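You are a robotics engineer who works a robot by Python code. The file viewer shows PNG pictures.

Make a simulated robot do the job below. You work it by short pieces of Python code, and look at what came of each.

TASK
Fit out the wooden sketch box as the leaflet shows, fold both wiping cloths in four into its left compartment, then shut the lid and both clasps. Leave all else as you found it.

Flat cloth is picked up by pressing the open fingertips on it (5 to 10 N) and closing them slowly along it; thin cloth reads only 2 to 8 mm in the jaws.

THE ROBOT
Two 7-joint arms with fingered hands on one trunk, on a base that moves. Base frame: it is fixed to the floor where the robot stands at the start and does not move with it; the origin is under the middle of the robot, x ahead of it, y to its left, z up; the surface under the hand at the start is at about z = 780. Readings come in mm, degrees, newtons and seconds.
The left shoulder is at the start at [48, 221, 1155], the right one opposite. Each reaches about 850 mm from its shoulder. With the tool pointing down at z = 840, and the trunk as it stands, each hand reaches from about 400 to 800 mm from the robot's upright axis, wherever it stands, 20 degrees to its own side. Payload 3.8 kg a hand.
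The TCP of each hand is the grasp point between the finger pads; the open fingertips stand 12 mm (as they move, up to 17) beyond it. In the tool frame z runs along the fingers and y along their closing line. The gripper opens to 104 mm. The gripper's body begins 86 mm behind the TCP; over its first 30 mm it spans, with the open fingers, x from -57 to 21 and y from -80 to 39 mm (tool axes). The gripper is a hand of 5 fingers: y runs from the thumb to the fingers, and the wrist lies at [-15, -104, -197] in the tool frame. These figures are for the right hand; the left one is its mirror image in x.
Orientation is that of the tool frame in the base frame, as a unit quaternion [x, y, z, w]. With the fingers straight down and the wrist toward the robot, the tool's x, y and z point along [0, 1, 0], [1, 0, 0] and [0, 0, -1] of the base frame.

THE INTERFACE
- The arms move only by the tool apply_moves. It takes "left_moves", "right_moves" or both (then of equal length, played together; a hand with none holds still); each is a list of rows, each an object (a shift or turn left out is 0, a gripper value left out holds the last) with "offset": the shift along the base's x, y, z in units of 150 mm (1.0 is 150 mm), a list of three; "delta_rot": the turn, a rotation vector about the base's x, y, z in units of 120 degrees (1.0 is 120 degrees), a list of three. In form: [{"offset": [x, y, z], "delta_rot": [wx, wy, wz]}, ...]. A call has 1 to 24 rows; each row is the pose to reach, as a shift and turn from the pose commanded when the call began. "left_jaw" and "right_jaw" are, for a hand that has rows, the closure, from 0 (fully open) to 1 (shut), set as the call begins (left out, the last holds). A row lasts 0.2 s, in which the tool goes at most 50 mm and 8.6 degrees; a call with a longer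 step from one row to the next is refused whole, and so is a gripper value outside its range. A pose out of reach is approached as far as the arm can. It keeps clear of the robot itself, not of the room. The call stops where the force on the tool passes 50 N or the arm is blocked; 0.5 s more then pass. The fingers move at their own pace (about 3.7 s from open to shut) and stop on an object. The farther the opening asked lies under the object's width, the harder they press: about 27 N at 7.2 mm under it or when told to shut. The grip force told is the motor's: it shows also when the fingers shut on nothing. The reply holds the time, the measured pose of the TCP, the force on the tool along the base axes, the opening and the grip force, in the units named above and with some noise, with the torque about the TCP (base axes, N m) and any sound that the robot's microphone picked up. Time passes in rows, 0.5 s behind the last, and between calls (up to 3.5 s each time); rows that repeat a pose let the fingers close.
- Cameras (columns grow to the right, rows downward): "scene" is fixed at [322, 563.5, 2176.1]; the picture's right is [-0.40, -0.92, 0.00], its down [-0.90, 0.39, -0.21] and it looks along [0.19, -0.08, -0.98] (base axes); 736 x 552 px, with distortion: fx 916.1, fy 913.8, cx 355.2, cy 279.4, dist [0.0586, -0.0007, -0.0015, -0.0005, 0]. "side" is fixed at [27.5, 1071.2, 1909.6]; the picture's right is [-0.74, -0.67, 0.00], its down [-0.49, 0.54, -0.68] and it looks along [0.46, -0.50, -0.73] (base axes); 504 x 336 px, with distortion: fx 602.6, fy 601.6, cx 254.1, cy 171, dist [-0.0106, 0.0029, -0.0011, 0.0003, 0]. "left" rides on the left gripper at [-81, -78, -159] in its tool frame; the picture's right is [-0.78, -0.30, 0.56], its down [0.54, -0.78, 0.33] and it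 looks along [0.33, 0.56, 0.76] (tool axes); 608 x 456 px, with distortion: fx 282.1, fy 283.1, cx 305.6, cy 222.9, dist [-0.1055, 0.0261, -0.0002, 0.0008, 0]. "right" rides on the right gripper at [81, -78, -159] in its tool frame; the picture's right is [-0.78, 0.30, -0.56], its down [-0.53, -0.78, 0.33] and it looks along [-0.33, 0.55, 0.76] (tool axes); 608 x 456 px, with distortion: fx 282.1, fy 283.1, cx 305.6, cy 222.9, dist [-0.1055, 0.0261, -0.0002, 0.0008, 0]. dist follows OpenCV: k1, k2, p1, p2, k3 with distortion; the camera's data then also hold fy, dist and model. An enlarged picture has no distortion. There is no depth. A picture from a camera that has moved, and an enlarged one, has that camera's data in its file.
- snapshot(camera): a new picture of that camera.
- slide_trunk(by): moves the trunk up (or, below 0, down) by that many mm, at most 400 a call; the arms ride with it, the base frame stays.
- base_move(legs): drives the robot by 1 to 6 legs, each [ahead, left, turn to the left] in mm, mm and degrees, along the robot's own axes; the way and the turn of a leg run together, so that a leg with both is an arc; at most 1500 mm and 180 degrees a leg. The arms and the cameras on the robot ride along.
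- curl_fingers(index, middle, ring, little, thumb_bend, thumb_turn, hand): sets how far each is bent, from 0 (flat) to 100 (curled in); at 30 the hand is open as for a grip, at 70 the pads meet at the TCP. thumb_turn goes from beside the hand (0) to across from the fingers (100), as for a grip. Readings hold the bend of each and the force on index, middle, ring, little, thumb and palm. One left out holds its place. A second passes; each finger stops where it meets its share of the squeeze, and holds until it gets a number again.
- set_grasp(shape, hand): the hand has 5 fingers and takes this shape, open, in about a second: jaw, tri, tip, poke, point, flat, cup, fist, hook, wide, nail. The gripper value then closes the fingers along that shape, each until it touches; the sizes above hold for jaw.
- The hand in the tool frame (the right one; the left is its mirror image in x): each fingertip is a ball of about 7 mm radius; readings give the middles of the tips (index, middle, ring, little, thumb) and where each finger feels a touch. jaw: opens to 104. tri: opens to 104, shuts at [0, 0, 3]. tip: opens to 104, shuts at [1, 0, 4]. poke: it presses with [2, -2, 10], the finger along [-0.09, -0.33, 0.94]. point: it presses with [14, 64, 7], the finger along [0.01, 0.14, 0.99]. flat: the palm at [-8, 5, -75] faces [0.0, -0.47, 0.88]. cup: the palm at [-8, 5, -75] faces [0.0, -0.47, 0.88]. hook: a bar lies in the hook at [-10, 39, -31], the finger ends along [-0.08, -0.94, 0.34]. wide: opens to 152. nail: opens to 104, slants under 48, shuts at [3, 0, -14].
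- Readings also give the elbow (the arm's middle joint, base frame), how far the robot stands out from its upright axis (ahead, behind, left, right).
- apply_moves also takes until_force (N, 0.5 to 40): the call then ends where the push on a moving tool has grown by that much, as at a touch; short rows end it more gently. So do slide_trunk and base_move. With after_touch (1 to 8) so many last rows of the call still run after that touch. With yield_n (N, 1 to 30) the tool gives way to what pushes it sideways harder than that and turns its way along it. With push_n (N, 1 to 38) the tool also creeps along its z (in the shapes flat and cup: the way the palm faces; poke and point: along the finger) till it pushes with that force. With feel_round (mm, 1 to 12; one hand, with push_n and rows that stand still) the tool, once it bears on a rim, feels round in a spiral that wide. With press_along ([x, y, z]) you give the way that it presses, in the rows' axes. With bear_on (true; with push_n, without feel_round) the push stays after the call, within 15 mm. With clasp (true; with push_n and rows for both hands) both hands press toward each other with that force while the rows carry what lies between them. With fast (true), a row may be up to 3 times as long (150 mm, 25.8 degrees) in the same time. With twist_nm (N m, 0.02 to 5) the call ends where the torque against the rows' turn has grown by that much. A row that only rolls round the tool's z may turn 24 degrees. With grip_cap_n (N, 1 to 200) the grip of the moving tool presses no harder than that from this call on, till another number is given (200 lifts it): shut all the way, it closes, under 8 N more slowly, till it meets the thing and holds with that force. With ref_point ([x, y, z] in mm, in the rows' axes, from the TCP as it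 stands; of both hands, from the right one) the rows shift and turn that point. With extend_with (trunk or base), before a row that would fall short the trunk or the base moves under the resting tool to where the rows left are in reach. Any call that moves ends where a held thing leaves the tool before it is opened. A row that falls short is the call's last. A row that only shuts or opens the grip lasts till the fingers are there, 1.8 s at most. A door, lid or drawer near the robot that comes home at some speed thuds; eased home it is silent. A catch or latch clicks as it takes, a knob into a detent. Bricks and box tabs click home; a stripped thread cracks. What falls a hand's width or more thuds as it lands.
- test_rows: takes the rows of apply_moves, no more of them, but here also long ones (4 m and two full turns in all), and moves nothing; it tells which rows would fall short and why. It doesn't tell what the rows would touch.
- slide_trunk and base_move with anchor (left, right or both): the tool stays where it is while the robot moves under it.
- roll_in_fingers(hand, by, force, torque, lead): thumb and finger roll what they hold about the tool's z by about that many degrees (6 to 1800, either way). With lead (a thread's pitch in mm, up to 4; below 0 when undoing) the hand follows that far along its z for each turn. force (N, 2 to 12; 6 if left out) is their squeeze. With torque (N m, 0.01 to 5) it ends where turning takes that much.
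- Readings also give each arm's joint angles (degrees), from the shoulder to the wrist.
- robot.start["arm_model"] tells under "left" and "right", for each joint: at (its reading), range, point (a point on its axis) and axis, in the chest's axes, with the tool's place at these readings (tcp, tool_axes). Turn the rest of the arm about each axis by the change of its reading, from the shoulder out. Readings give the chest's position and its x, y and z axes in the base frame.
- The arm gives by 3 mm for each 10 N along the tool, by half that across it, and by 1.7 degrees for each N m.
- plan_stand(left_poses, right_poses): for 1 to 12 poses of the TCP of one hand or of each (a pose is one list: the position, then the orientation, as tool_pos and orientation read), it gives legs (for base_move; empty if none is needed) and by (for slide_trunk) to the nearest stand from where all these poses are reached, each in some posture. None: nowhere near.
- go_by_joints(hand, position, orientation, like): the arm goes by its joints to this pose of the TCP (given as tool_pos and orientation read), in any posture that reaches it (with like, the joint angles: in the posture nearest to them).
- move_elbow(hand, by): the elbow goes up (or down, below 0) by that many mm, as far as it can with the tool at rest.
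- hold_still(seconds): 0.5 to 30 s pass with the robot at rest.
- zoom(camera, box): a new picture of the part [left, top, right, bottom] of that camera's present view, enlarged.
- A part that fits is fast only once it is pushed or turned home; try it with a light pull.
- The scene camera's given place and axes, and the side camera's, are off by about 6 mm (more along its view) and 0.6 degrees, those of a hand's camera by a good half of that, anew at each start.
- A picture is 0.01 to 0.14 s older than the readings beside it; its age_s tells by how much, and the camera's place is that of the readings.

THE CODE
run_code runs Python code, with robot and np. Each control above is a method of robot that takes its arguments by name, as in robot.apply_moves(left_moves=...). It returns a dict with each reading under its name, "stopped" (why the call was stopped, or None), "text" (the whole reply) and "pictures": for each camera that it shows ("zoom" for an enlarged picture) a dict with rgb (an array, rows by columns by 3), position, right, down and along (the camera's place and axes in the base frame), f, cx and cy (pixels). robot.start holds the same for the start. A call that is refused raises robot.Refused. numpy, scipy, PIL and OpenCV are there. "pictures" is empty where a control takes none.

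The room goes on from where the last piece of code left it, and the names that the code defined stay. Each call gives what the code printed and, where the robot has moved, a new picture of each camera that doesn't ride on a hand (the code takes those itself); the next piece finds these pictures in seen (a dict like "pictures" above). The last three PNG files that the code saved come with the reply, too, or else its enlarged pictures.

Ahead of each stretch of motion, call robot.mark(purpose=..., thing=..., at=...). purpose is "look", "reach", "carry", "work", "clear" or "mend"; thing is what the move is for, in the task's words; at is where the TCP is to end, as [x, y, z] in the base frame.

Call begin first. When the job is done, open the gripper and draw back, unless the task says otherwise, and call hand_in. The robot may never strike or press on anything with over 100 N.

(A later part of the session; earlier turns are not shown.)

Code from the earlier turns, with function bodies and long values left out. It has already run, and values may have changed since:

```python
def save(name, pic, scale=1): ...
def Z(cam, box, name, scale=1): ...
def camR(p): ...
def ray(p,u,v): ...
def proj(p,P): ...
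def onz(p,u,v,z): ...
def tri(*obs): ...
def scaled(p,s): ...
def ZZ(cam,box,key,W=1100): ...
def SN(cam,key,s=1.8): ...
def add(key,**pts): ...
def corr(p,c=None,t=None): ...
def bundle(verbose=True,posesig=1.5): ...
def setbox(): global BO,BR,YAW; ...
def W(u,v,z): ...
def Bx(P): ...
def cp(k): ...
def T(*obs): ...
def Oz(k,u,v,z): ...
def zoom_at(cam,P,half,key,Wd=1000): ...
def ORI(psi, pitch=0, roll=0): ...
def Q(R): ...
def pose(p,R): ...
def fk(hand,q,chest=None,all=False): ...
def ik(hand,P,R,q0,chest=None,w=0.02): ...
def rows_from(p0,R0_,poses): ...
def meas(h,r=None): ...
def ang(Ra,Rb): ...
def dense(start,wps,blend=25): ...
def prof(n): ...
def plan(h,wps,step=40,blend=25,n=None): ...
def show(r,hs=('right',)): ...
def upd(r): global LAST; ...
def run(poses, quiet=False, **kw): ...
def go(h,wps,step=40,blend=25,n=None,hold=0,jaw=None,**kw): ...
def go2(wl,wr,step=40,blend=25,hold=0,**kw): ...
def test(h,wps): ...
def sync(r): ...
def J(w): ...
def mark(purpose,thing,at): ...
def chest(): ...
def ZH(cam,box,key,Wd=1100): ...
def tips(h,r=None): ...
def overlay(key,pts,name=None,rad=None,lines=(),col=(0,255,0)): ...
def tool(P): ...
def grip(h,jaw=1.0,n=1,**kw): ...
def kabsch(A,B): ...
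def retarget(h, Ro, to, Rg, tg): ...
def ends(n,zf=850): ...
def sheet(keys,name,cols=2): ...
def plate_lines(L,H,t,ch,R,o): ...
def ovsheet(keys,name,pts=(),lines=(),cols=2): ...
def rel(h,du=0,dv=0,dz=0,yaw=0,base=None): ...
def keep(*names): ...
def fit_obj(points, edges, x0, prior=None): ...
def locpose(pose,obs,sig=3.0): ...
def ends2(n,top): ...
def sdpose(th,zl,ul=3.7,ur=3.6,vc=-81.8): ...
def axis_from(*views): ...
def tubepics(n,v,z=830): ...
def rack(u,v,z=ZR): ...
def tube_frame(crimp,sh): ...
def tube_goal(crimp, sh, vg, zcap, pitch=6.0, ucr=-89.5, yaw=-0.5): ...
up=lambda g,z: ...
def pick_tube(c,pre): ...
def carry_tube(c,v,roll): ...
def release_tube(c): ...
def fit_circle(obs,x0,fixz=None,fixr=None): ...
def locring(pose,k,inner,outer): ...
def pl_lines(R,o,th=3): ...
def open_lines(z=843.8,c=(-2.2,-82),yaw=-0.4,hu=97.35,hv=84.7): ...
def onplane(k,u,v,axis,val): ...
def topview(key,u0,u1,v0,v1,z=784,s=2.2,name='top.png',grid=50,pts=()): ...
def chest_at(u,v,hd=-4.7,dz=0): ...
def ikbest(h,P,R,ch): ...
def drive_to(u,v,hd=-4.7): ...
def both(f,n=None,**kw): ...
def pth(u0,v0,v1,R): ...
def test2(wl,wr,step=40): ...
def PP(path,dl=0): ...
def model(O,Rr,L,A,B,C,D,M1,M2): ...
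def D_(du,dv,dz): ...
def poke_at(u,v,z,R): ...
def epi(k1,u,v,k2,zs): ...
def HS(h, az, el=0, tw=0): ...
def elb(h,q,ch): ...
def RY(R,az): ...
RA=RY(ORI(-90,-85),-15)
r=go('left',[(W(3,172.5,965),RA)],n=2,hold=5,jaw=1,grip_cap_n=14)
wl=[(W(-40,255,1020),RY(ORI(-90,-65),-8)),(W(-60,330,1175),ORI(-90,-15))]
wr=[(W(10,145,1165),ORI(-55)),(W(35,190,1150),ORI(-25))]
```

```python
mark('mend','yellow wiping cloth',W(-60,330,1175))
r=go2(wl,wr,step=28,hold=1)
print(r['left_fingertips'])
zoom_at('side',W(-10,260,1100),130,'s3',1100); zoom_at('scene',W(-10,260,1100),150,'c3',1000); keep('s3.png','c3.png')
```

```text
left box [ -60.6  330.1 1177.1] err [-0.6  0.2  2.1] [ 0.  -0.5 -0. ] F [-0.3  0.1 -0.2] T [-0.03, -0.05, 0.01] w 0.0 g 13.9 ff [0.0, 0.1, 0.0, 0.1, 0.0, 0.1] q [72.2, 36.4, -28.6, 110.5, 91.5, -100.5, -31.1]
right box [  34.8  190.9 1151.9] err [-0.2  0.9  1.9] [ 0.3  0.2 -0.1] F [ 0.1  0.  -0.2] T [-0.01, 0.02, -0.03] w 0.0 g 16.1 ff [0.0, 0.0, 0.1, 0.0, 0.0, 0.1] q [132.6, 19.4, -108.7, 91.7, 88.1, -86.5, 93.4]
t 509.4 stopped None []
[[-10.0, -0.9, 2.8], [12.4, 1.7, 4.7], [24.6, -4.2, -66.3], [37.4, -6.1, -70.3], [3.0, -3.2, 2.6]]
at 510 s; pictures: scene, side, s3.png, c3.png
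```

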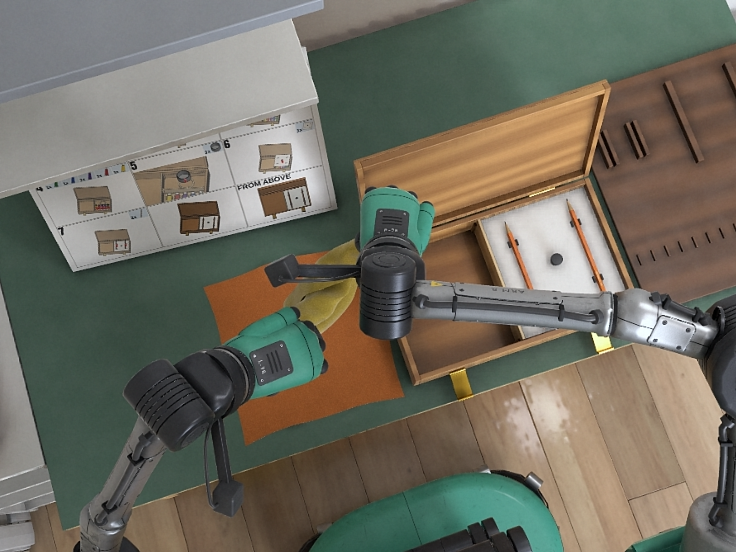

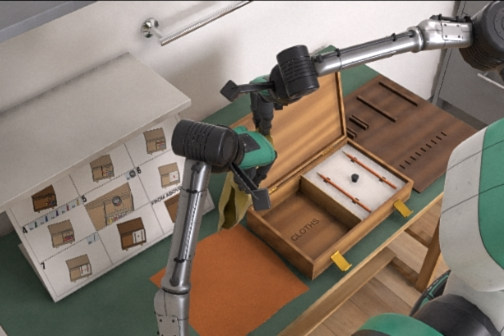

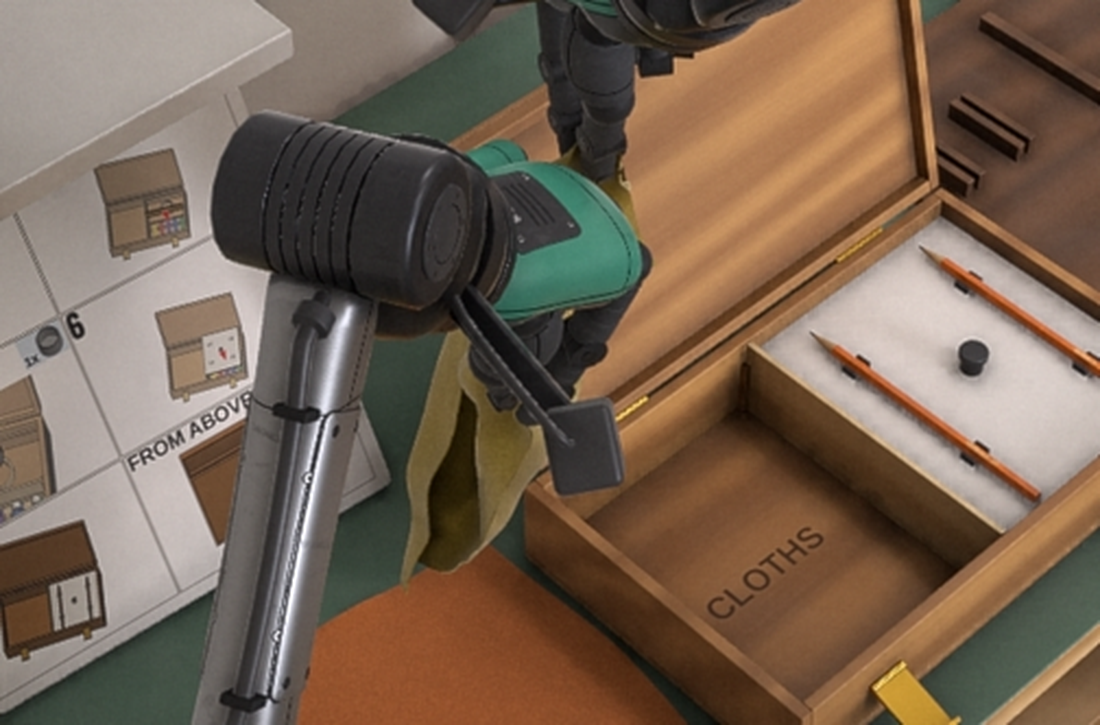

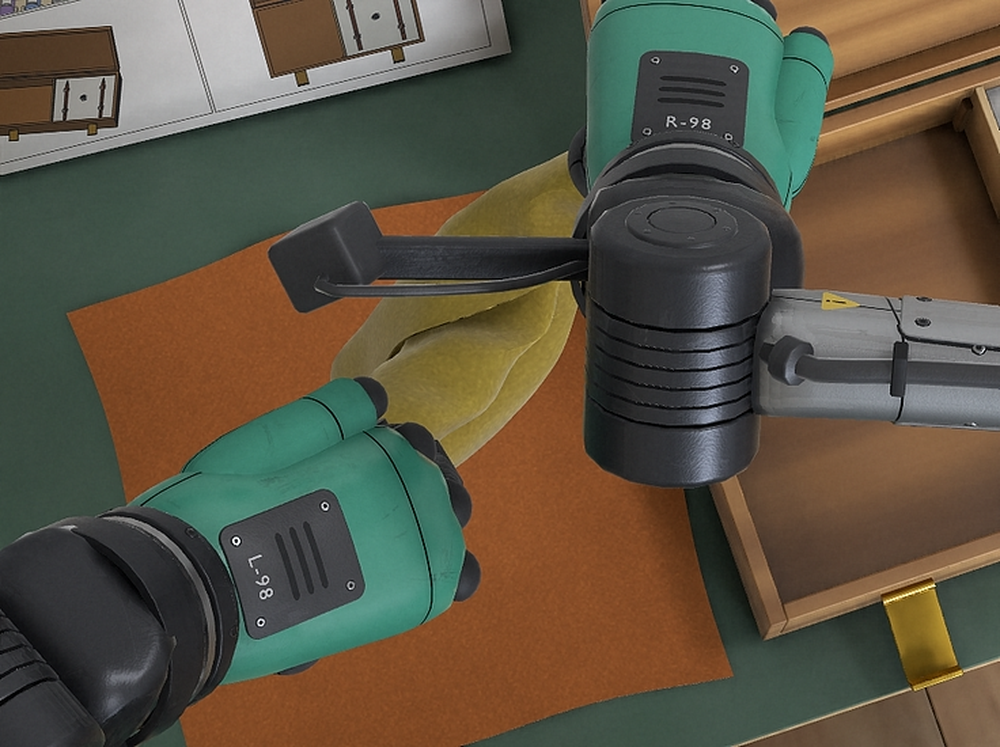

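```python
ZH('left',[230,170,450,335],'l3_z',1100); SN('right','r1',1.6); keep('l3_z.png','r1.png')
```

```text
at 510 s; pictures: l3_z.png, r1.png
```

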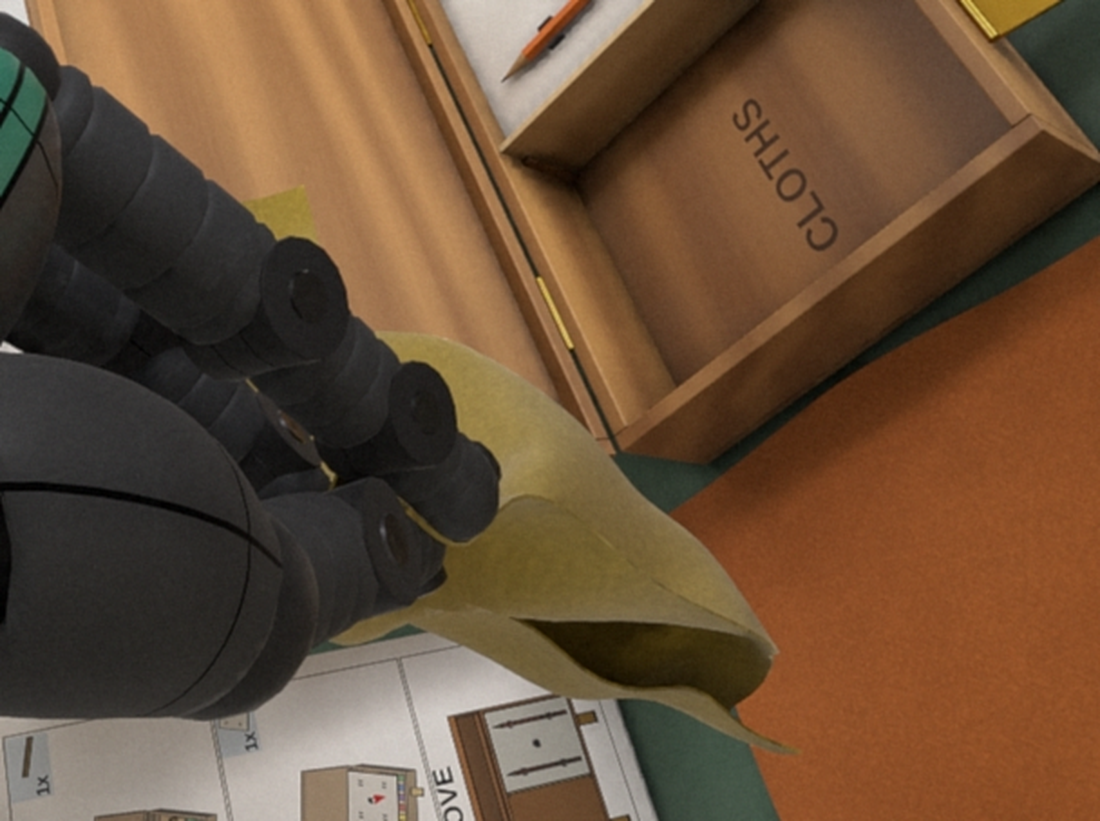

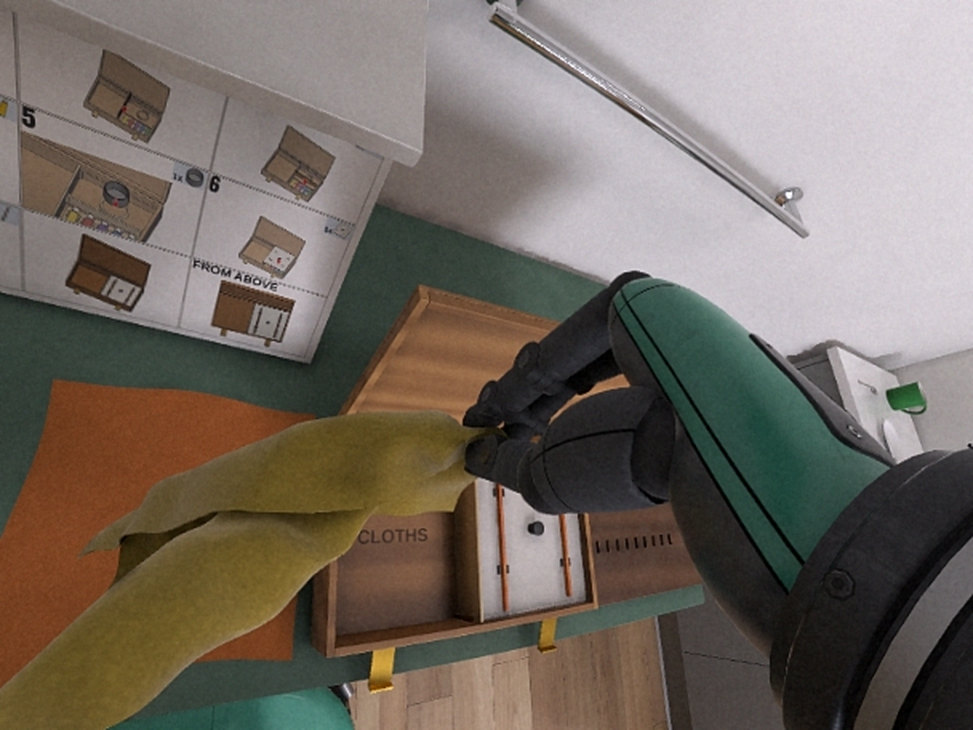

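```python
mark('mend','yellow wiping cloth',W(25,150,1160))
r=go('right',[(W(34,188,1152),ORI(-24)),(W(25,150,1160),ORI(5))],step=10,hold=4,jaw=J(30))
print(r['left_fingertips'],r['left_wrist_force'])
zoom_at('side',W(-50,330,1000),130,'s3',1100); SN('right','r1',1.6); ZH('left',[230,150,500,352],'l3_z',1000); keep('s3.png','r1.png','l3_z.png')
```

```text
right box [  24.8  149.8 1161.4] err [-0.2 -0.2  1.4] [0.2 0.3 0.2] F [ 0.1  0.  -0.3] T [-0.03, 0.0, -0.01] w 30.0 g 0.1 ff [0.0, 0.0, 0.0, 0.1, 0.0, 0.0] q [130.6, 37.8, -103.9, 103.2, 86.7, -73.3, 62.1]
t 514.7 stopped None []
[[-10.0, -0.9, 2.8], [12.4, 1.7, 4.7], [24.6, -4.2, -66.3], [37.4, -6.1, -70.3], [3.0, -3.2, 2.6]] [-0.4, 0.0, -0.3]
at 516 s; pictures: scene, side, s3.png, r1.png, l3_z.png
```

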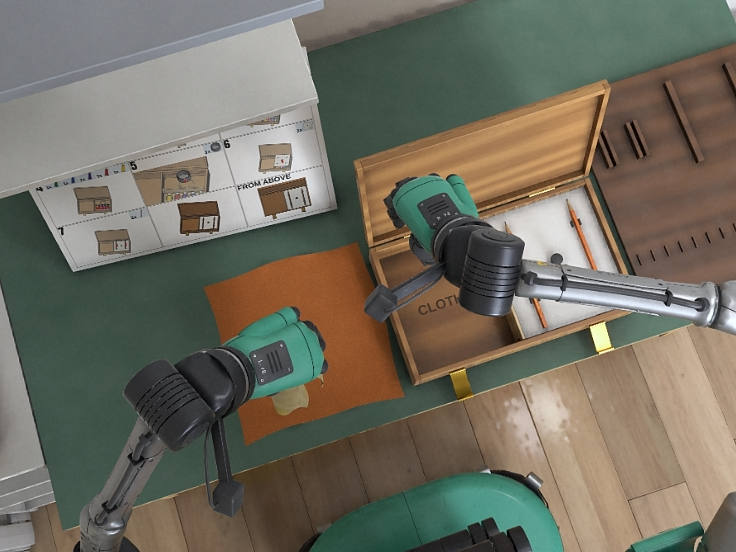

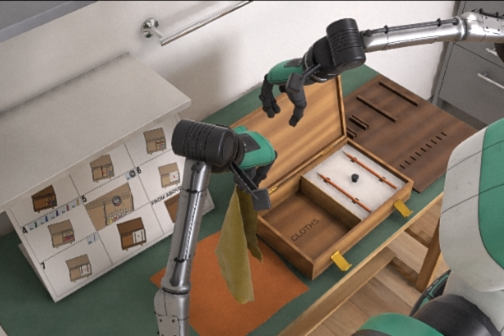

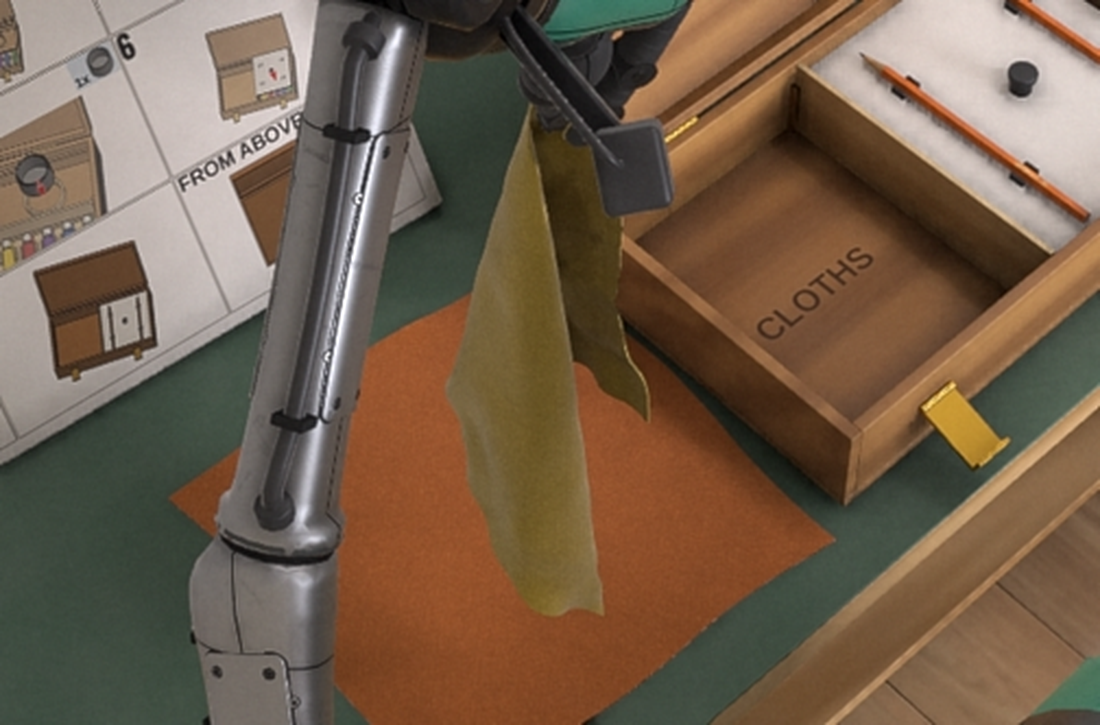

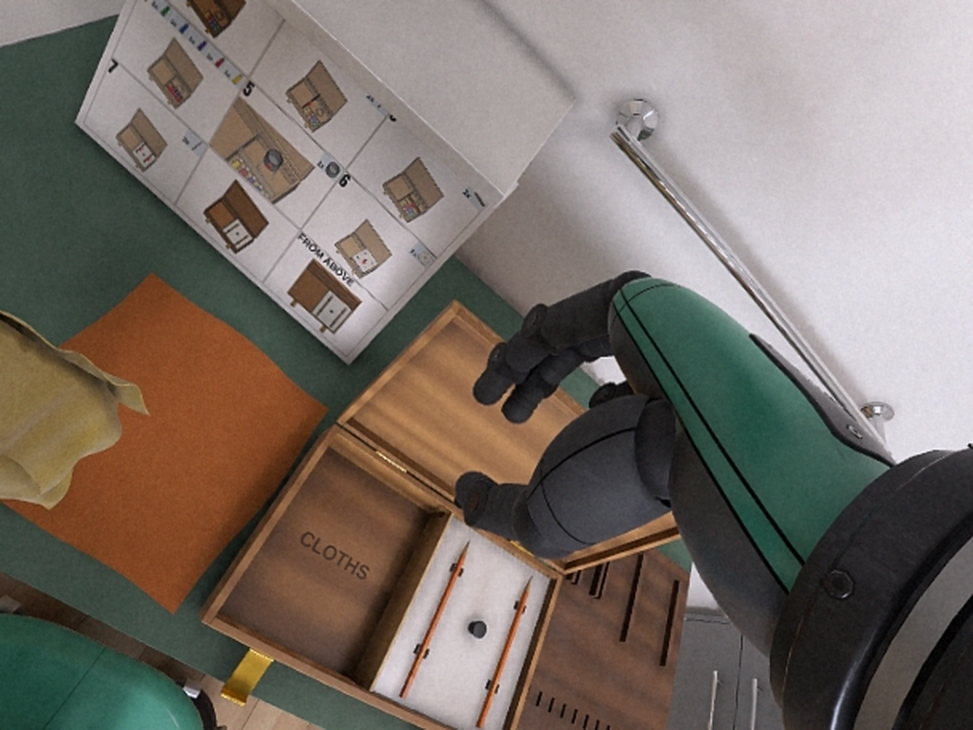

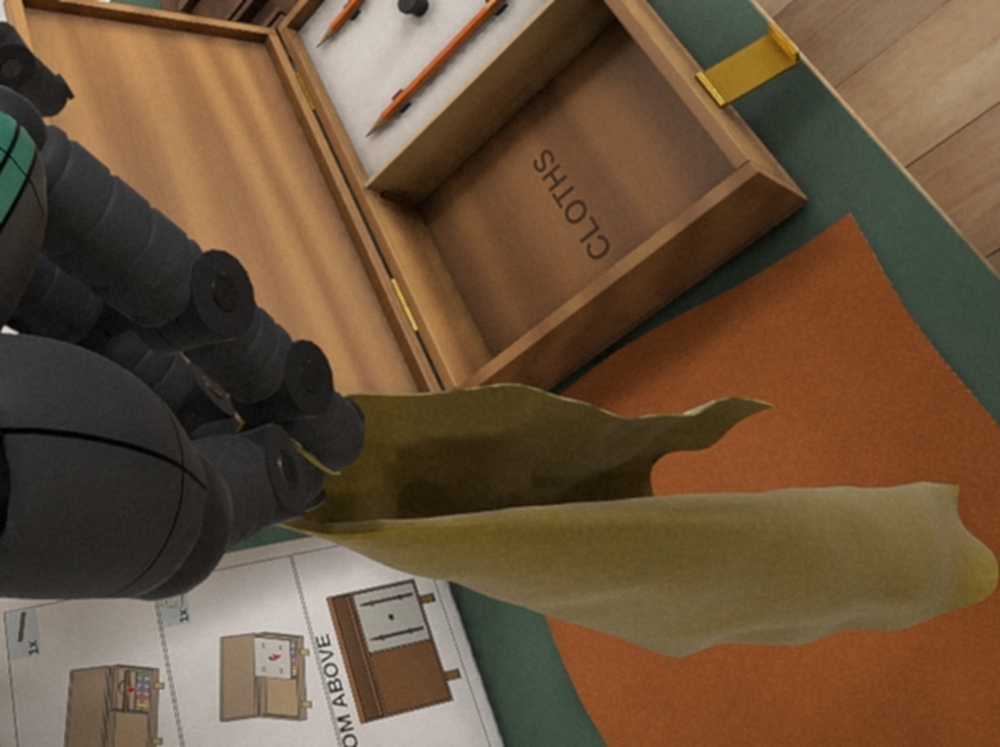

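```python
zoom_at('side',W(-50,330,980),75,'s3',1100); ZH('right',[0,180,130,330],'r3_z',800); ZH('left',[350,220,520,347],'l3_z',1000); keep('s3.png','r3_z.png','l3_z.png')
```

```text
at 517 s; pictures: s3.png, r3_z.png, l3_z.png
```

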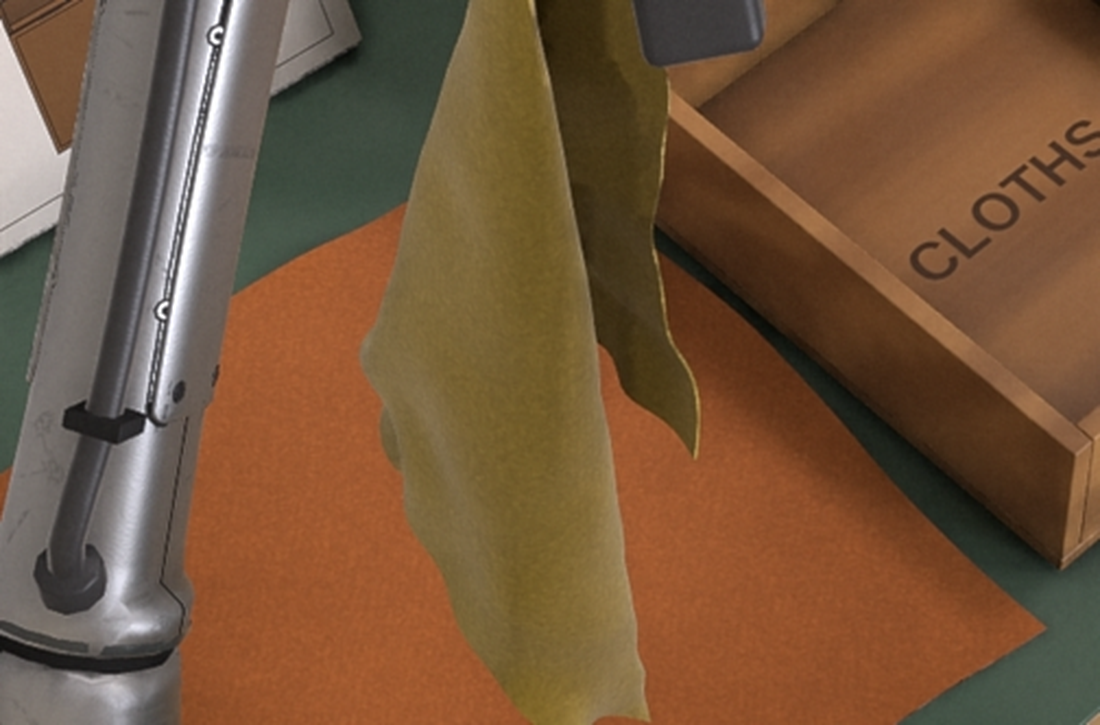

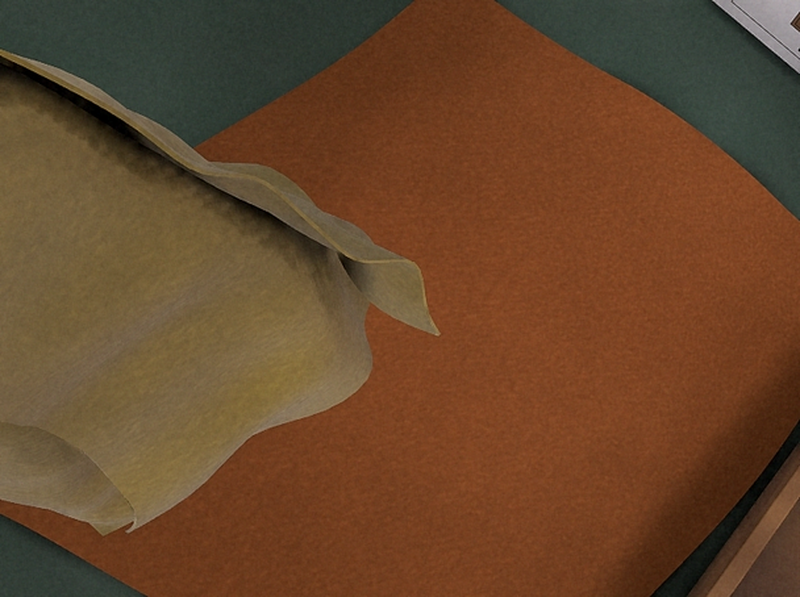

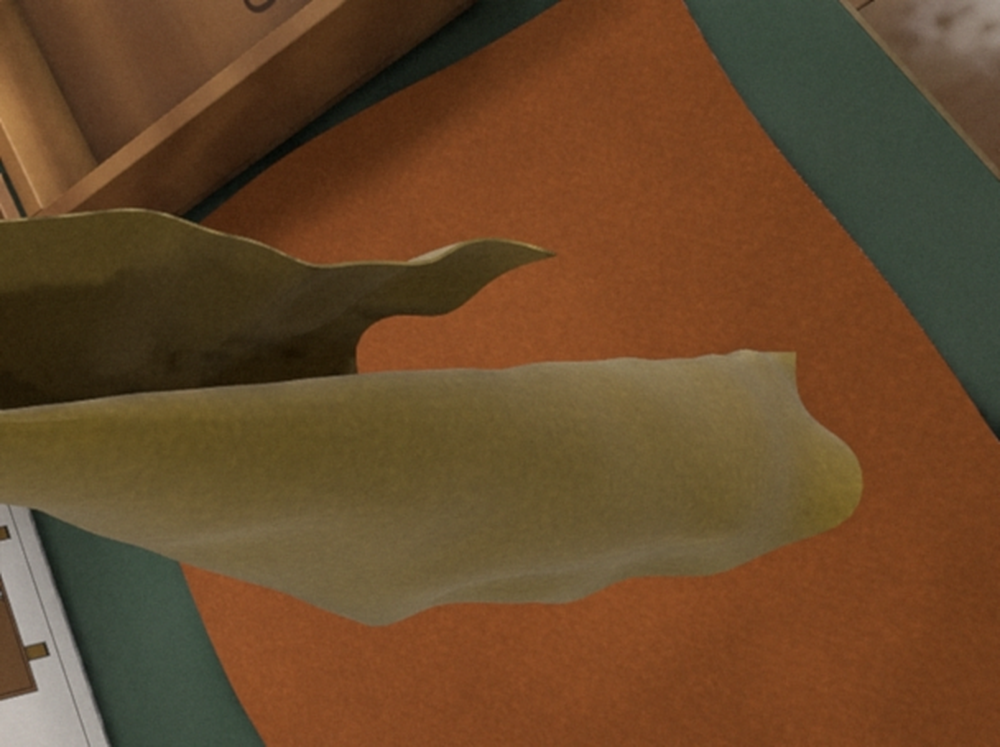

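```python
print('B',T(('l3_z',556,255),('s3',695,458),('r3_z',439,335)))
print('edge1',T(('l3_z',485,240),('s3',696,385),('r3_z',417,264)))
print('edge2',T(('l3_z',330,265),('s3',662,320),('r3_z',350,260)))
print('bottom',T(('l3_z',455,312),('s3',628,395),('r3_z',372,303)))
print('D',T(('l3_z',795,352),('s3',650,720),('r3_z',130,531)),T(('l3_z',795,352),('s3',650,720),('r3_z',103,535)))
```

```text
B (array([-37.5, 289.6, 880.5]), [23.9, 17.7, 35.0])
edge1 (array([-38.5, 295.4, 932.6]), [24.9, 21.1, 43.3])
edge2 (array([-35.4, 299.7, 971.7]), [8.8, 18.8, 27.5])
bottom (array([-31.7, 303.6, 922.1]), [12.9, 12.9, 22.7])
D (array([-88. , 331.7, 847.3]), [5.6, 3.2, 3.4]) (array([-90.6, 333.9, 854.8]), [4.5, 2.3, 3.2])
at 517 s; pictures: none, as the robot has not moved
```

```python
print(T(('l3_z',556,255),('s3',695,458)),T(('l3_z',556,255),('r3_z',439,335)),T(('s3',695,458),('r3_z',439,335)))
zoom_at('side',W(-50,330,980),75,'s4',1100); ZH('right',[0,180,130,330],'r4_z',800); ZH('left',[350,220,520,347],'l4_z',1000); keep('s4.png','r4_z.png','l4_z.png')
```

```text
(array([-87.1, 316.4, 964.5]), [1.9, 1.9]) (array([-26.2, 295.7, 850.3]), [27.8, 27.8]) (array([-26.4, 287. , 885.7]), [24.9, 24.9])
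at 517 s; pictures: s4.png, r4_z.png, l4_z.png
```

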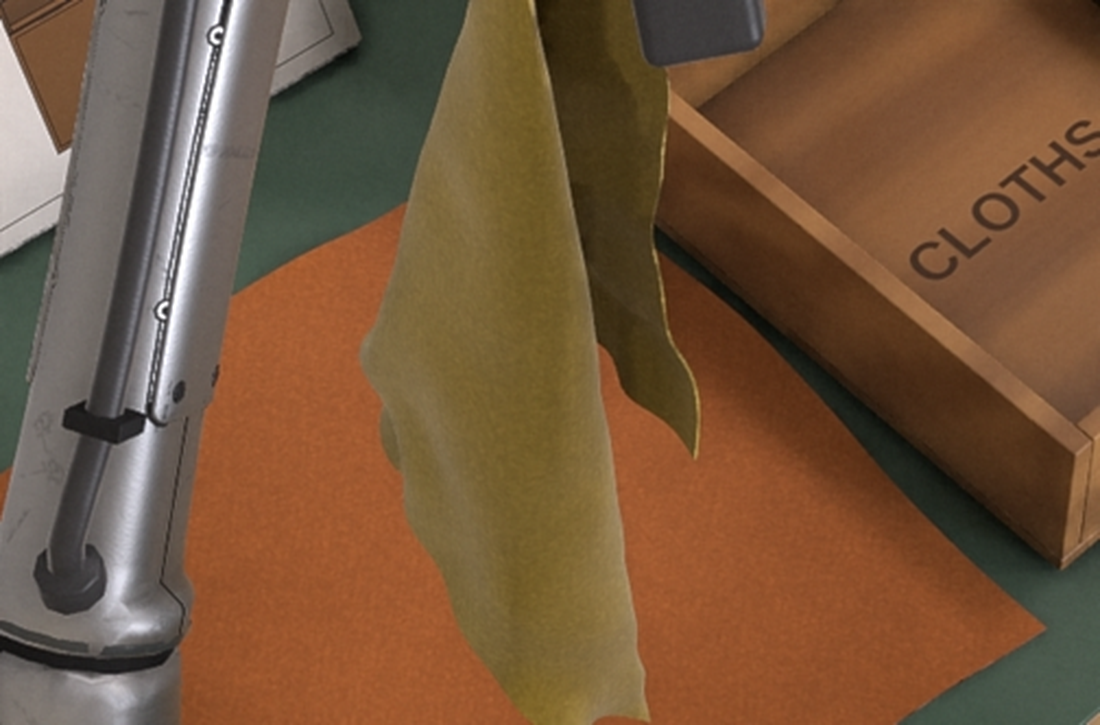

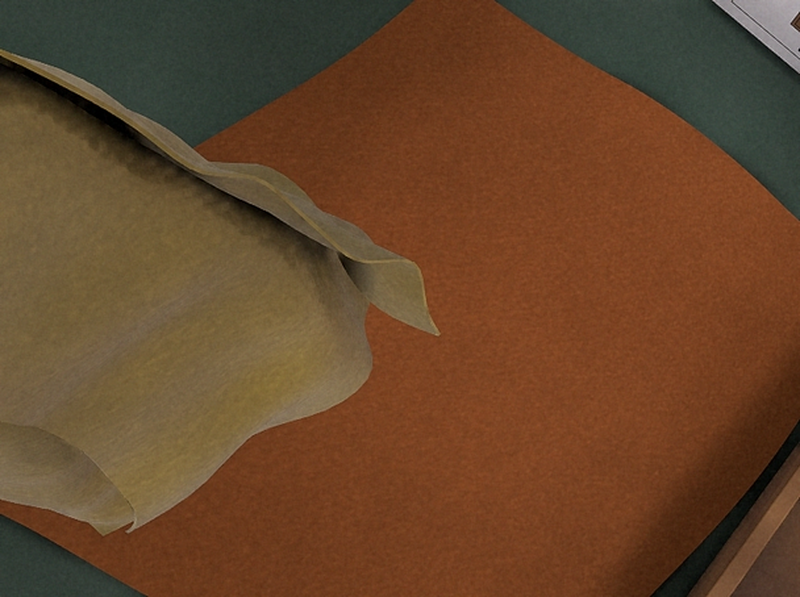

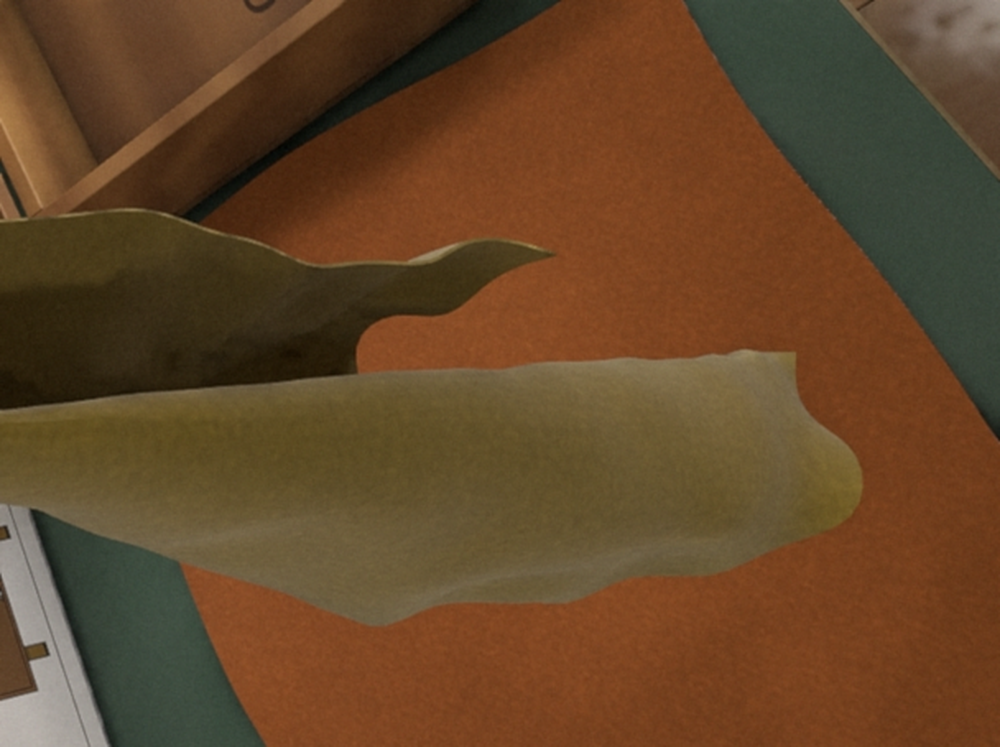

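```python
zs=[900,920,940,950,960,980]
print('r ray'); 
for z in zs:
    P=Oz('r4_z',439,335,z); print(z,P.round(0),'s',proj(cp('s4'),W(*P)).round(0),'l',proj(cp('l4_z'),W(*P)).round(0))
print('s ray')
for z in zs:
    P=Oz('s4',695,458,z); print(z,P.round(0),'r',proj(cp('r4_z'),W(*P)).round(0),'l',proj(cp('l4_z'),W(*P)).round(0))
zoom_at('scene',W(-70,330,930),55,'c4',1000); keep('c4.png')
```

```text
r ray
900 [ -6. 297. 900.] s [538. 375.] l [353. 358.]
920 [ -9. 294. 920.] s [552. 331.] l [318. 339.]
940 [-11. 290. 940.] s [566. 287.] l [281. 319.]
950 [-13. 288. 950.] s [573. 264.] l [261. 308.]
960 [-14. 287. 960.] s [581. 242.] l [241. 297.]
980 [-17. 283. 980.] s [596. 195.] l [199. 274.]
s ray
900 [-57. 284. 900.] r [339. 497.] l [485. 221.]
920 [-67. 294. 920.] r [264. 505.] l [505. 226.]
940 [-77. 303. 940.] r [176. 515.] l [528. 231.]
950 [-81. 308. 950.] r [125. 521.] l [541. 233.]
960 [-86. 313. 960.] r [ 69. 527.] l [554. 236.]
980 [-96. 323. 980.] r [-61. 542.] l [584. 243.]
at 517 s; pictures: c4.png
```

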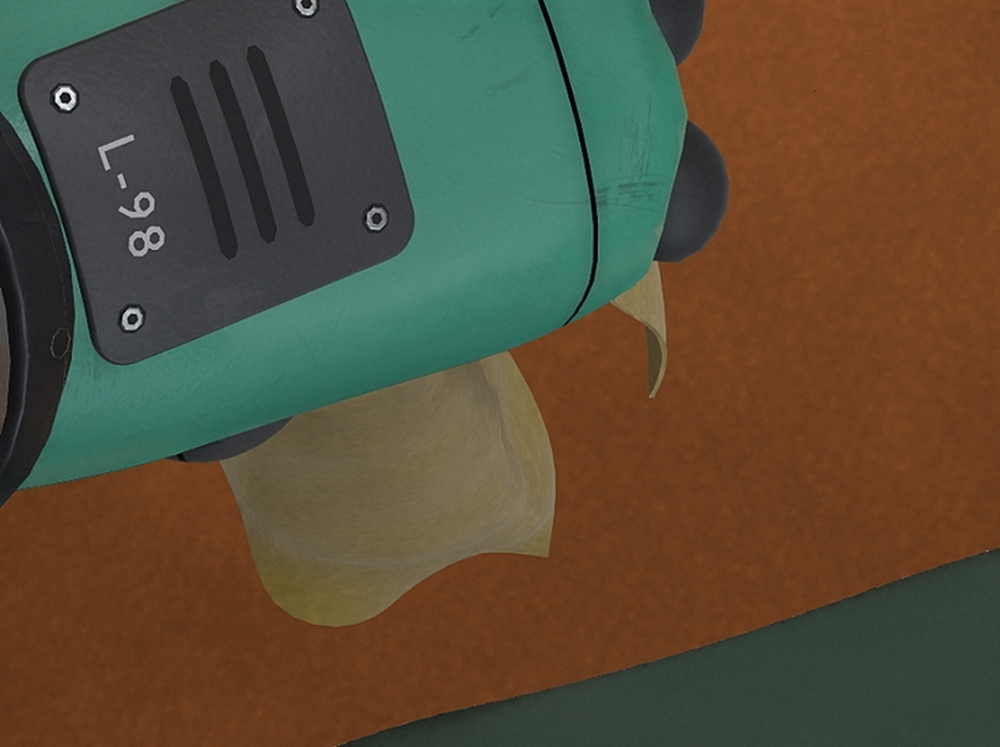

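```python
RB=HS('right',90,-5)
wp=[(W(0,190,1060),HS('right',90,-50)),(W(-14,238,962),RB)]
test('right',wp)
```

```text
every row is in reach
right fingertips at the last pose, as now bent (base frame): [[537.0, 502.0, 972.0], [537.0, 500.0, 954.0], [503.0, 443.0, 943.0], [502.0, 435.0, 933.0], [492.0, 503.0, 963.0]]
at 517 s; pictures: scene, side
```

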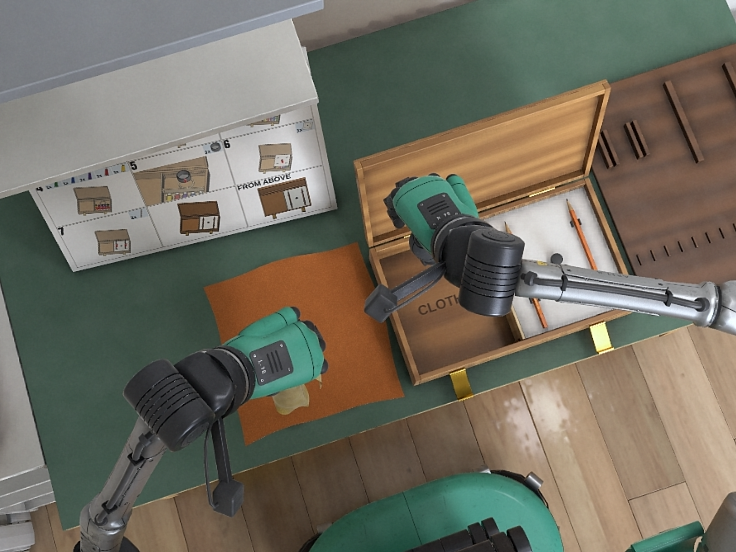

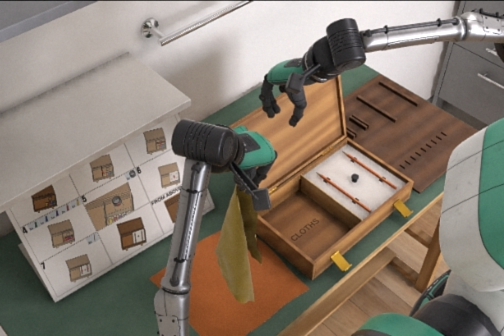

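```python
mark('mend','second corner of the yellow wiping cloth',W(-14,300,962))
r=go('right',wp,step=32,hold=1)
print(r['right_elbow'])
ZH('right',[170,150,410,330],'r5_z',1100); zoom_at('side',W(-30,280,970),60,'s4',1000); zoom_at('scene',W(-30,280,960),65,'c4',1000); keep('r5_z.png','s4.png','c4.png')
print([Bx(t).round(1) for t in tips('right')])
```

```text
right box [-14.4 237.7 963.8] err [-0.5 -0.3  1.8] [ 0.1 -0.   0.2] F [-0.1  0.1 -0.1] T [0.03, -0.02, -0.03] w 30.0 g 0.0 ff [0.1, 0.1, 0.1, 0.0, 0.1, 0.0] q [34.4, 48.3, -58.2, 108.6, 7.7, 2.3, 128.8]
t 521.0 stopped None []
[156.8, 88.0, 1016.9]
[array([  6.9, 242.6, 973. ]), array([  7.2, 241.5, 955.1]), array([-20.7, 180.3, 943.8]), array([-21.7, 173.4, 933.4]), array([-37. , 240.8, 963.2])]
at 521 s; pictures: scene, side, r5_z.png, s4.png, c4.png
```

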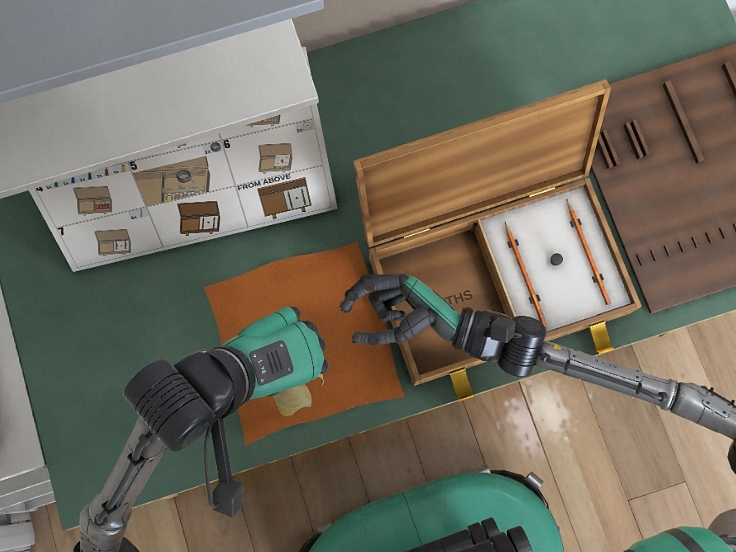

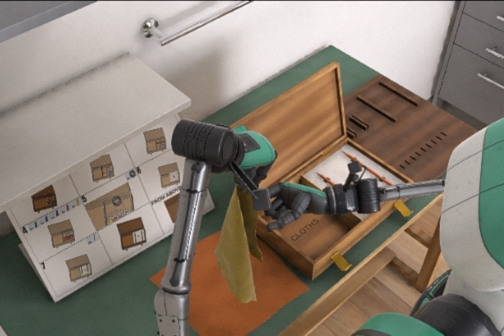

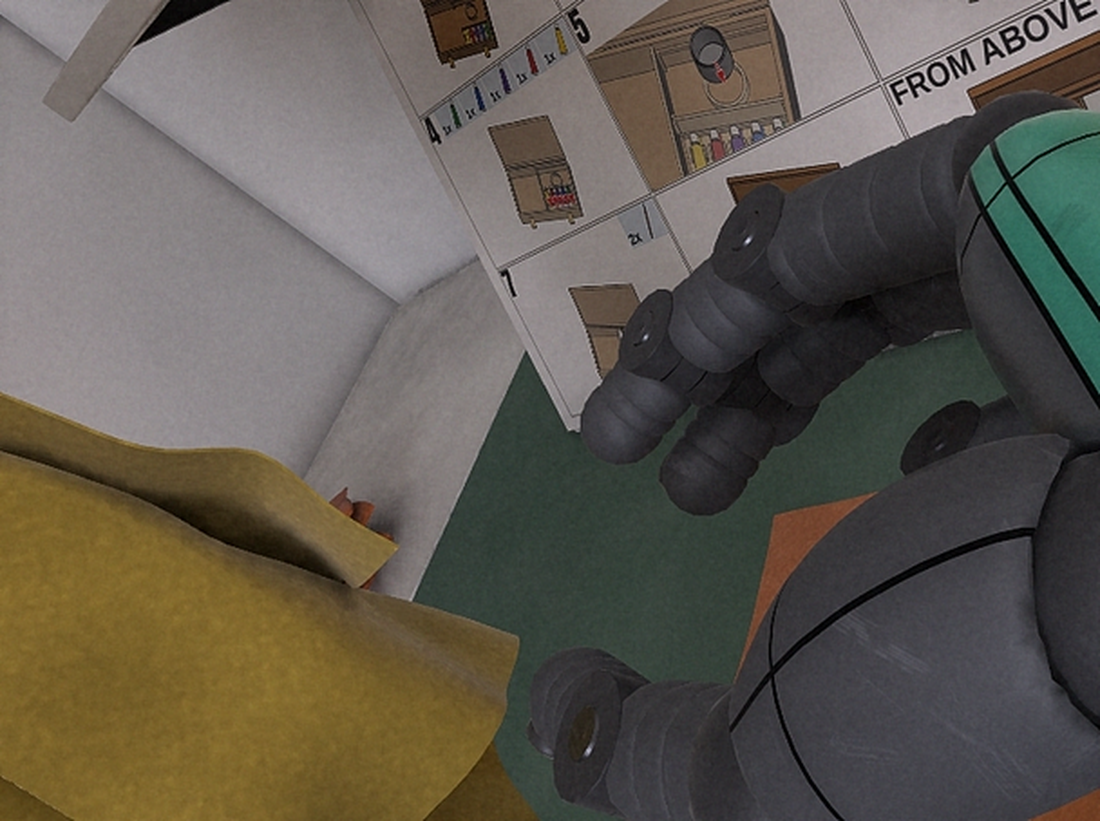

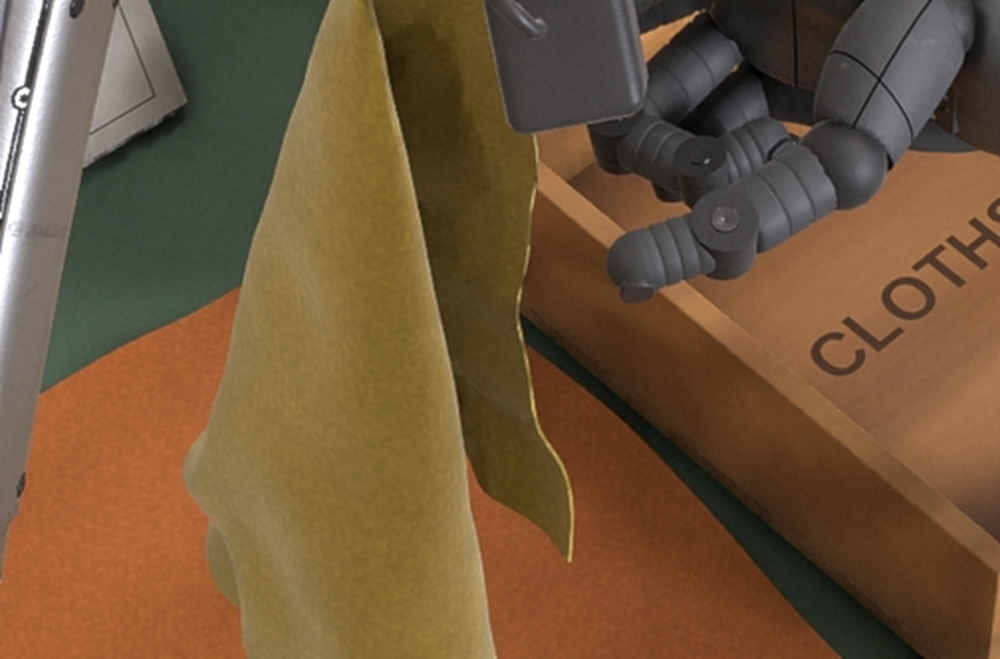

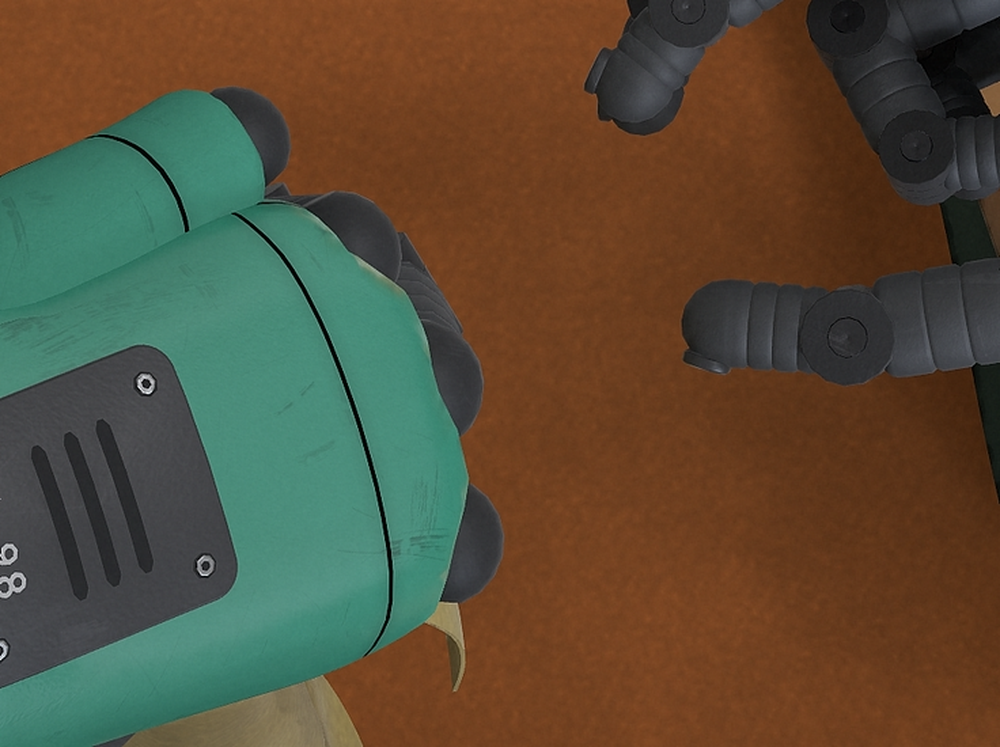

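```python
print('B',T(('r5_z',398,547),('r4_z',439,335)))
print('edge1',T(('r5_z',265,452),('r4_z',417,264)))
print('edge2',T(('r5_z',140,446),('r4_z',350,260)))
print('edge3',T(('r5_z',0,392),('r4_z',260,185)),T(('r5_z',0,392),('r4_z',210,163)))
print('bottom',T(('r5_z',357,586),('r4_z',372,303)))
print('flute',T(('r5_z',518,637),('r4_z',372,365)), T(('r5_z',518,637),('r4_z',372,303)))
def epi2(k1,u,v,k2,vs):
    out=[]
    q=cp(k1); a=Bx(onz(q,u,v,900)); b=Bx(onz(q,u,v,1000))
    for vv in vs:
        t=(vv-a[1])/(b[1]-a[1]); P=a+t*(b-a); out.append((P.round(0),proj(cp(k2),W(*P)).round(0)))
    return out
for p in [(398,547),(357,586),(265,452),(518,637)]:
    print(p); [print('   ',e) for e in epi2('r5_z',*p,'r4_z',[280,290,300,310,320,330])]
```

```text
B (array([-14.8, 283.2, 977.4]), [1.5, 1.5])
edge1 (array([  -7.6,  294.2, 1003.5]), [0.8, 0.8])
edge2 (array([ -16.5,  300.3, 1021.4]), [1.2, 1.2])
edge3 (array([ -15.7,  316.5, 1043.8]), [1.6, 1.6]) (array([ -14.9,  325. , 1043.3]), [3.5, 3.5])
bottom (array([-16.9, 301.4, 974.1]), [0.2, 0.2])
flute (array([-19.8, 293.6, 943.6]), [7.5, 7.5]) (array([ -9. , 309.2, 934. ]), [3.2, 3.2])
(398, 547)
    (array([-14., 280., 979.]), array([458., 337.]))
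    (array([-10., 290., 975.]), array([435., 307.]))
    (array([ -6., 300., 970.]), array([413., 278.]))
    (array([ -2., 310., 966.]), array([391., 249.]))
    (array([  2., 320., 962.]), array([369., 221.]))
    (array([  6., 330., 958.]), array([348., 194.]))
(357, 586)
    (array([-24., 280., 982.]), array([426., 364.]))
    (array([-21., 290., 979.]), array([401., 335.]))
    (array([-17., 300., 975.]), array([377., 306.]))
    (array([-14., 310., 971.]), array([353., 277.]))
    (array([-10., 320., 967.]), array([329., 249.]))
    (array([ -7., 330., 963.]), array([306., 221.]))
(265, 452)
    (array([ -13.,  280., 1007.]), array([459., 307.]))
    (array([  -9.,  290., 1005.]), array([434., 274.]))
    (array([  -4.,  300., 1002.]), array([409., 241.]))
    (array([ -0., 310., 999.]), array([385., 208.]))
    (array([  4., 320., 997.]), array([362., 175.]))
    (array([  8., 330., 994.]), array([338., 143.]))
(518, 637)
    (array([-17., 280., 950.]), array([455., 364.]))
    (array([-13., 290., 944.]), array([434., 337.]))
    (array([ -9., 300., 939.]), array([413., 311.]))
    (array([ -5., 310., 933.]), array([393., 286.]))
    (array([ -1., 320., 928.]), array([373., 262.]))
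    (array([  2., 330., 922.]), array([354., 238.]))
at 521 s; pictures: none, as the robot has not moved
```

```python
RB=HS('right',90,-14)
mark('mend','second corner of the yellow wiping cloth',W(-13,294,987))
r=go('right',[(W(-13,266,990),RB),(W(-13,294.5,987),RB)],step=14,blend=12,hold=1,jaw=J(22))
ZH('right',[220,190,380,310],'r6_z',1100); zoom_at('scene',W(-30,280,960),65,'c4',1000); keep('r6_z.png','c4.png')
print([Bx(t).round(1) for t in tips('right')])
```

```text
right box [-13.  294.6 988.9] err [-0.   0.1  1.9] [ 0.5 -0.2  0.3] F [ 0.1 -0.1 -0.2] T [0.04, -0.03, 0.0] w 22.2 g 0.0 ff [0.0, 0.0, 0.0, 0.1, 0.0, 0.0] q [51.9, 44.7, -71.6, 112.7, 6.6, -14.8, 133.5]
t 523.1 stopped None []
[array([  4.2, 301. , 996.1]), array([  5.4, 295.9, 979.5]), array([-19.6, 234.9, 977.8]), array([-20.9, 226.3, 966.9]), array([-31.7, 298.2, 988.6])]
at 523 s; pictures: scene, side, r6_z.png, c4.png
```

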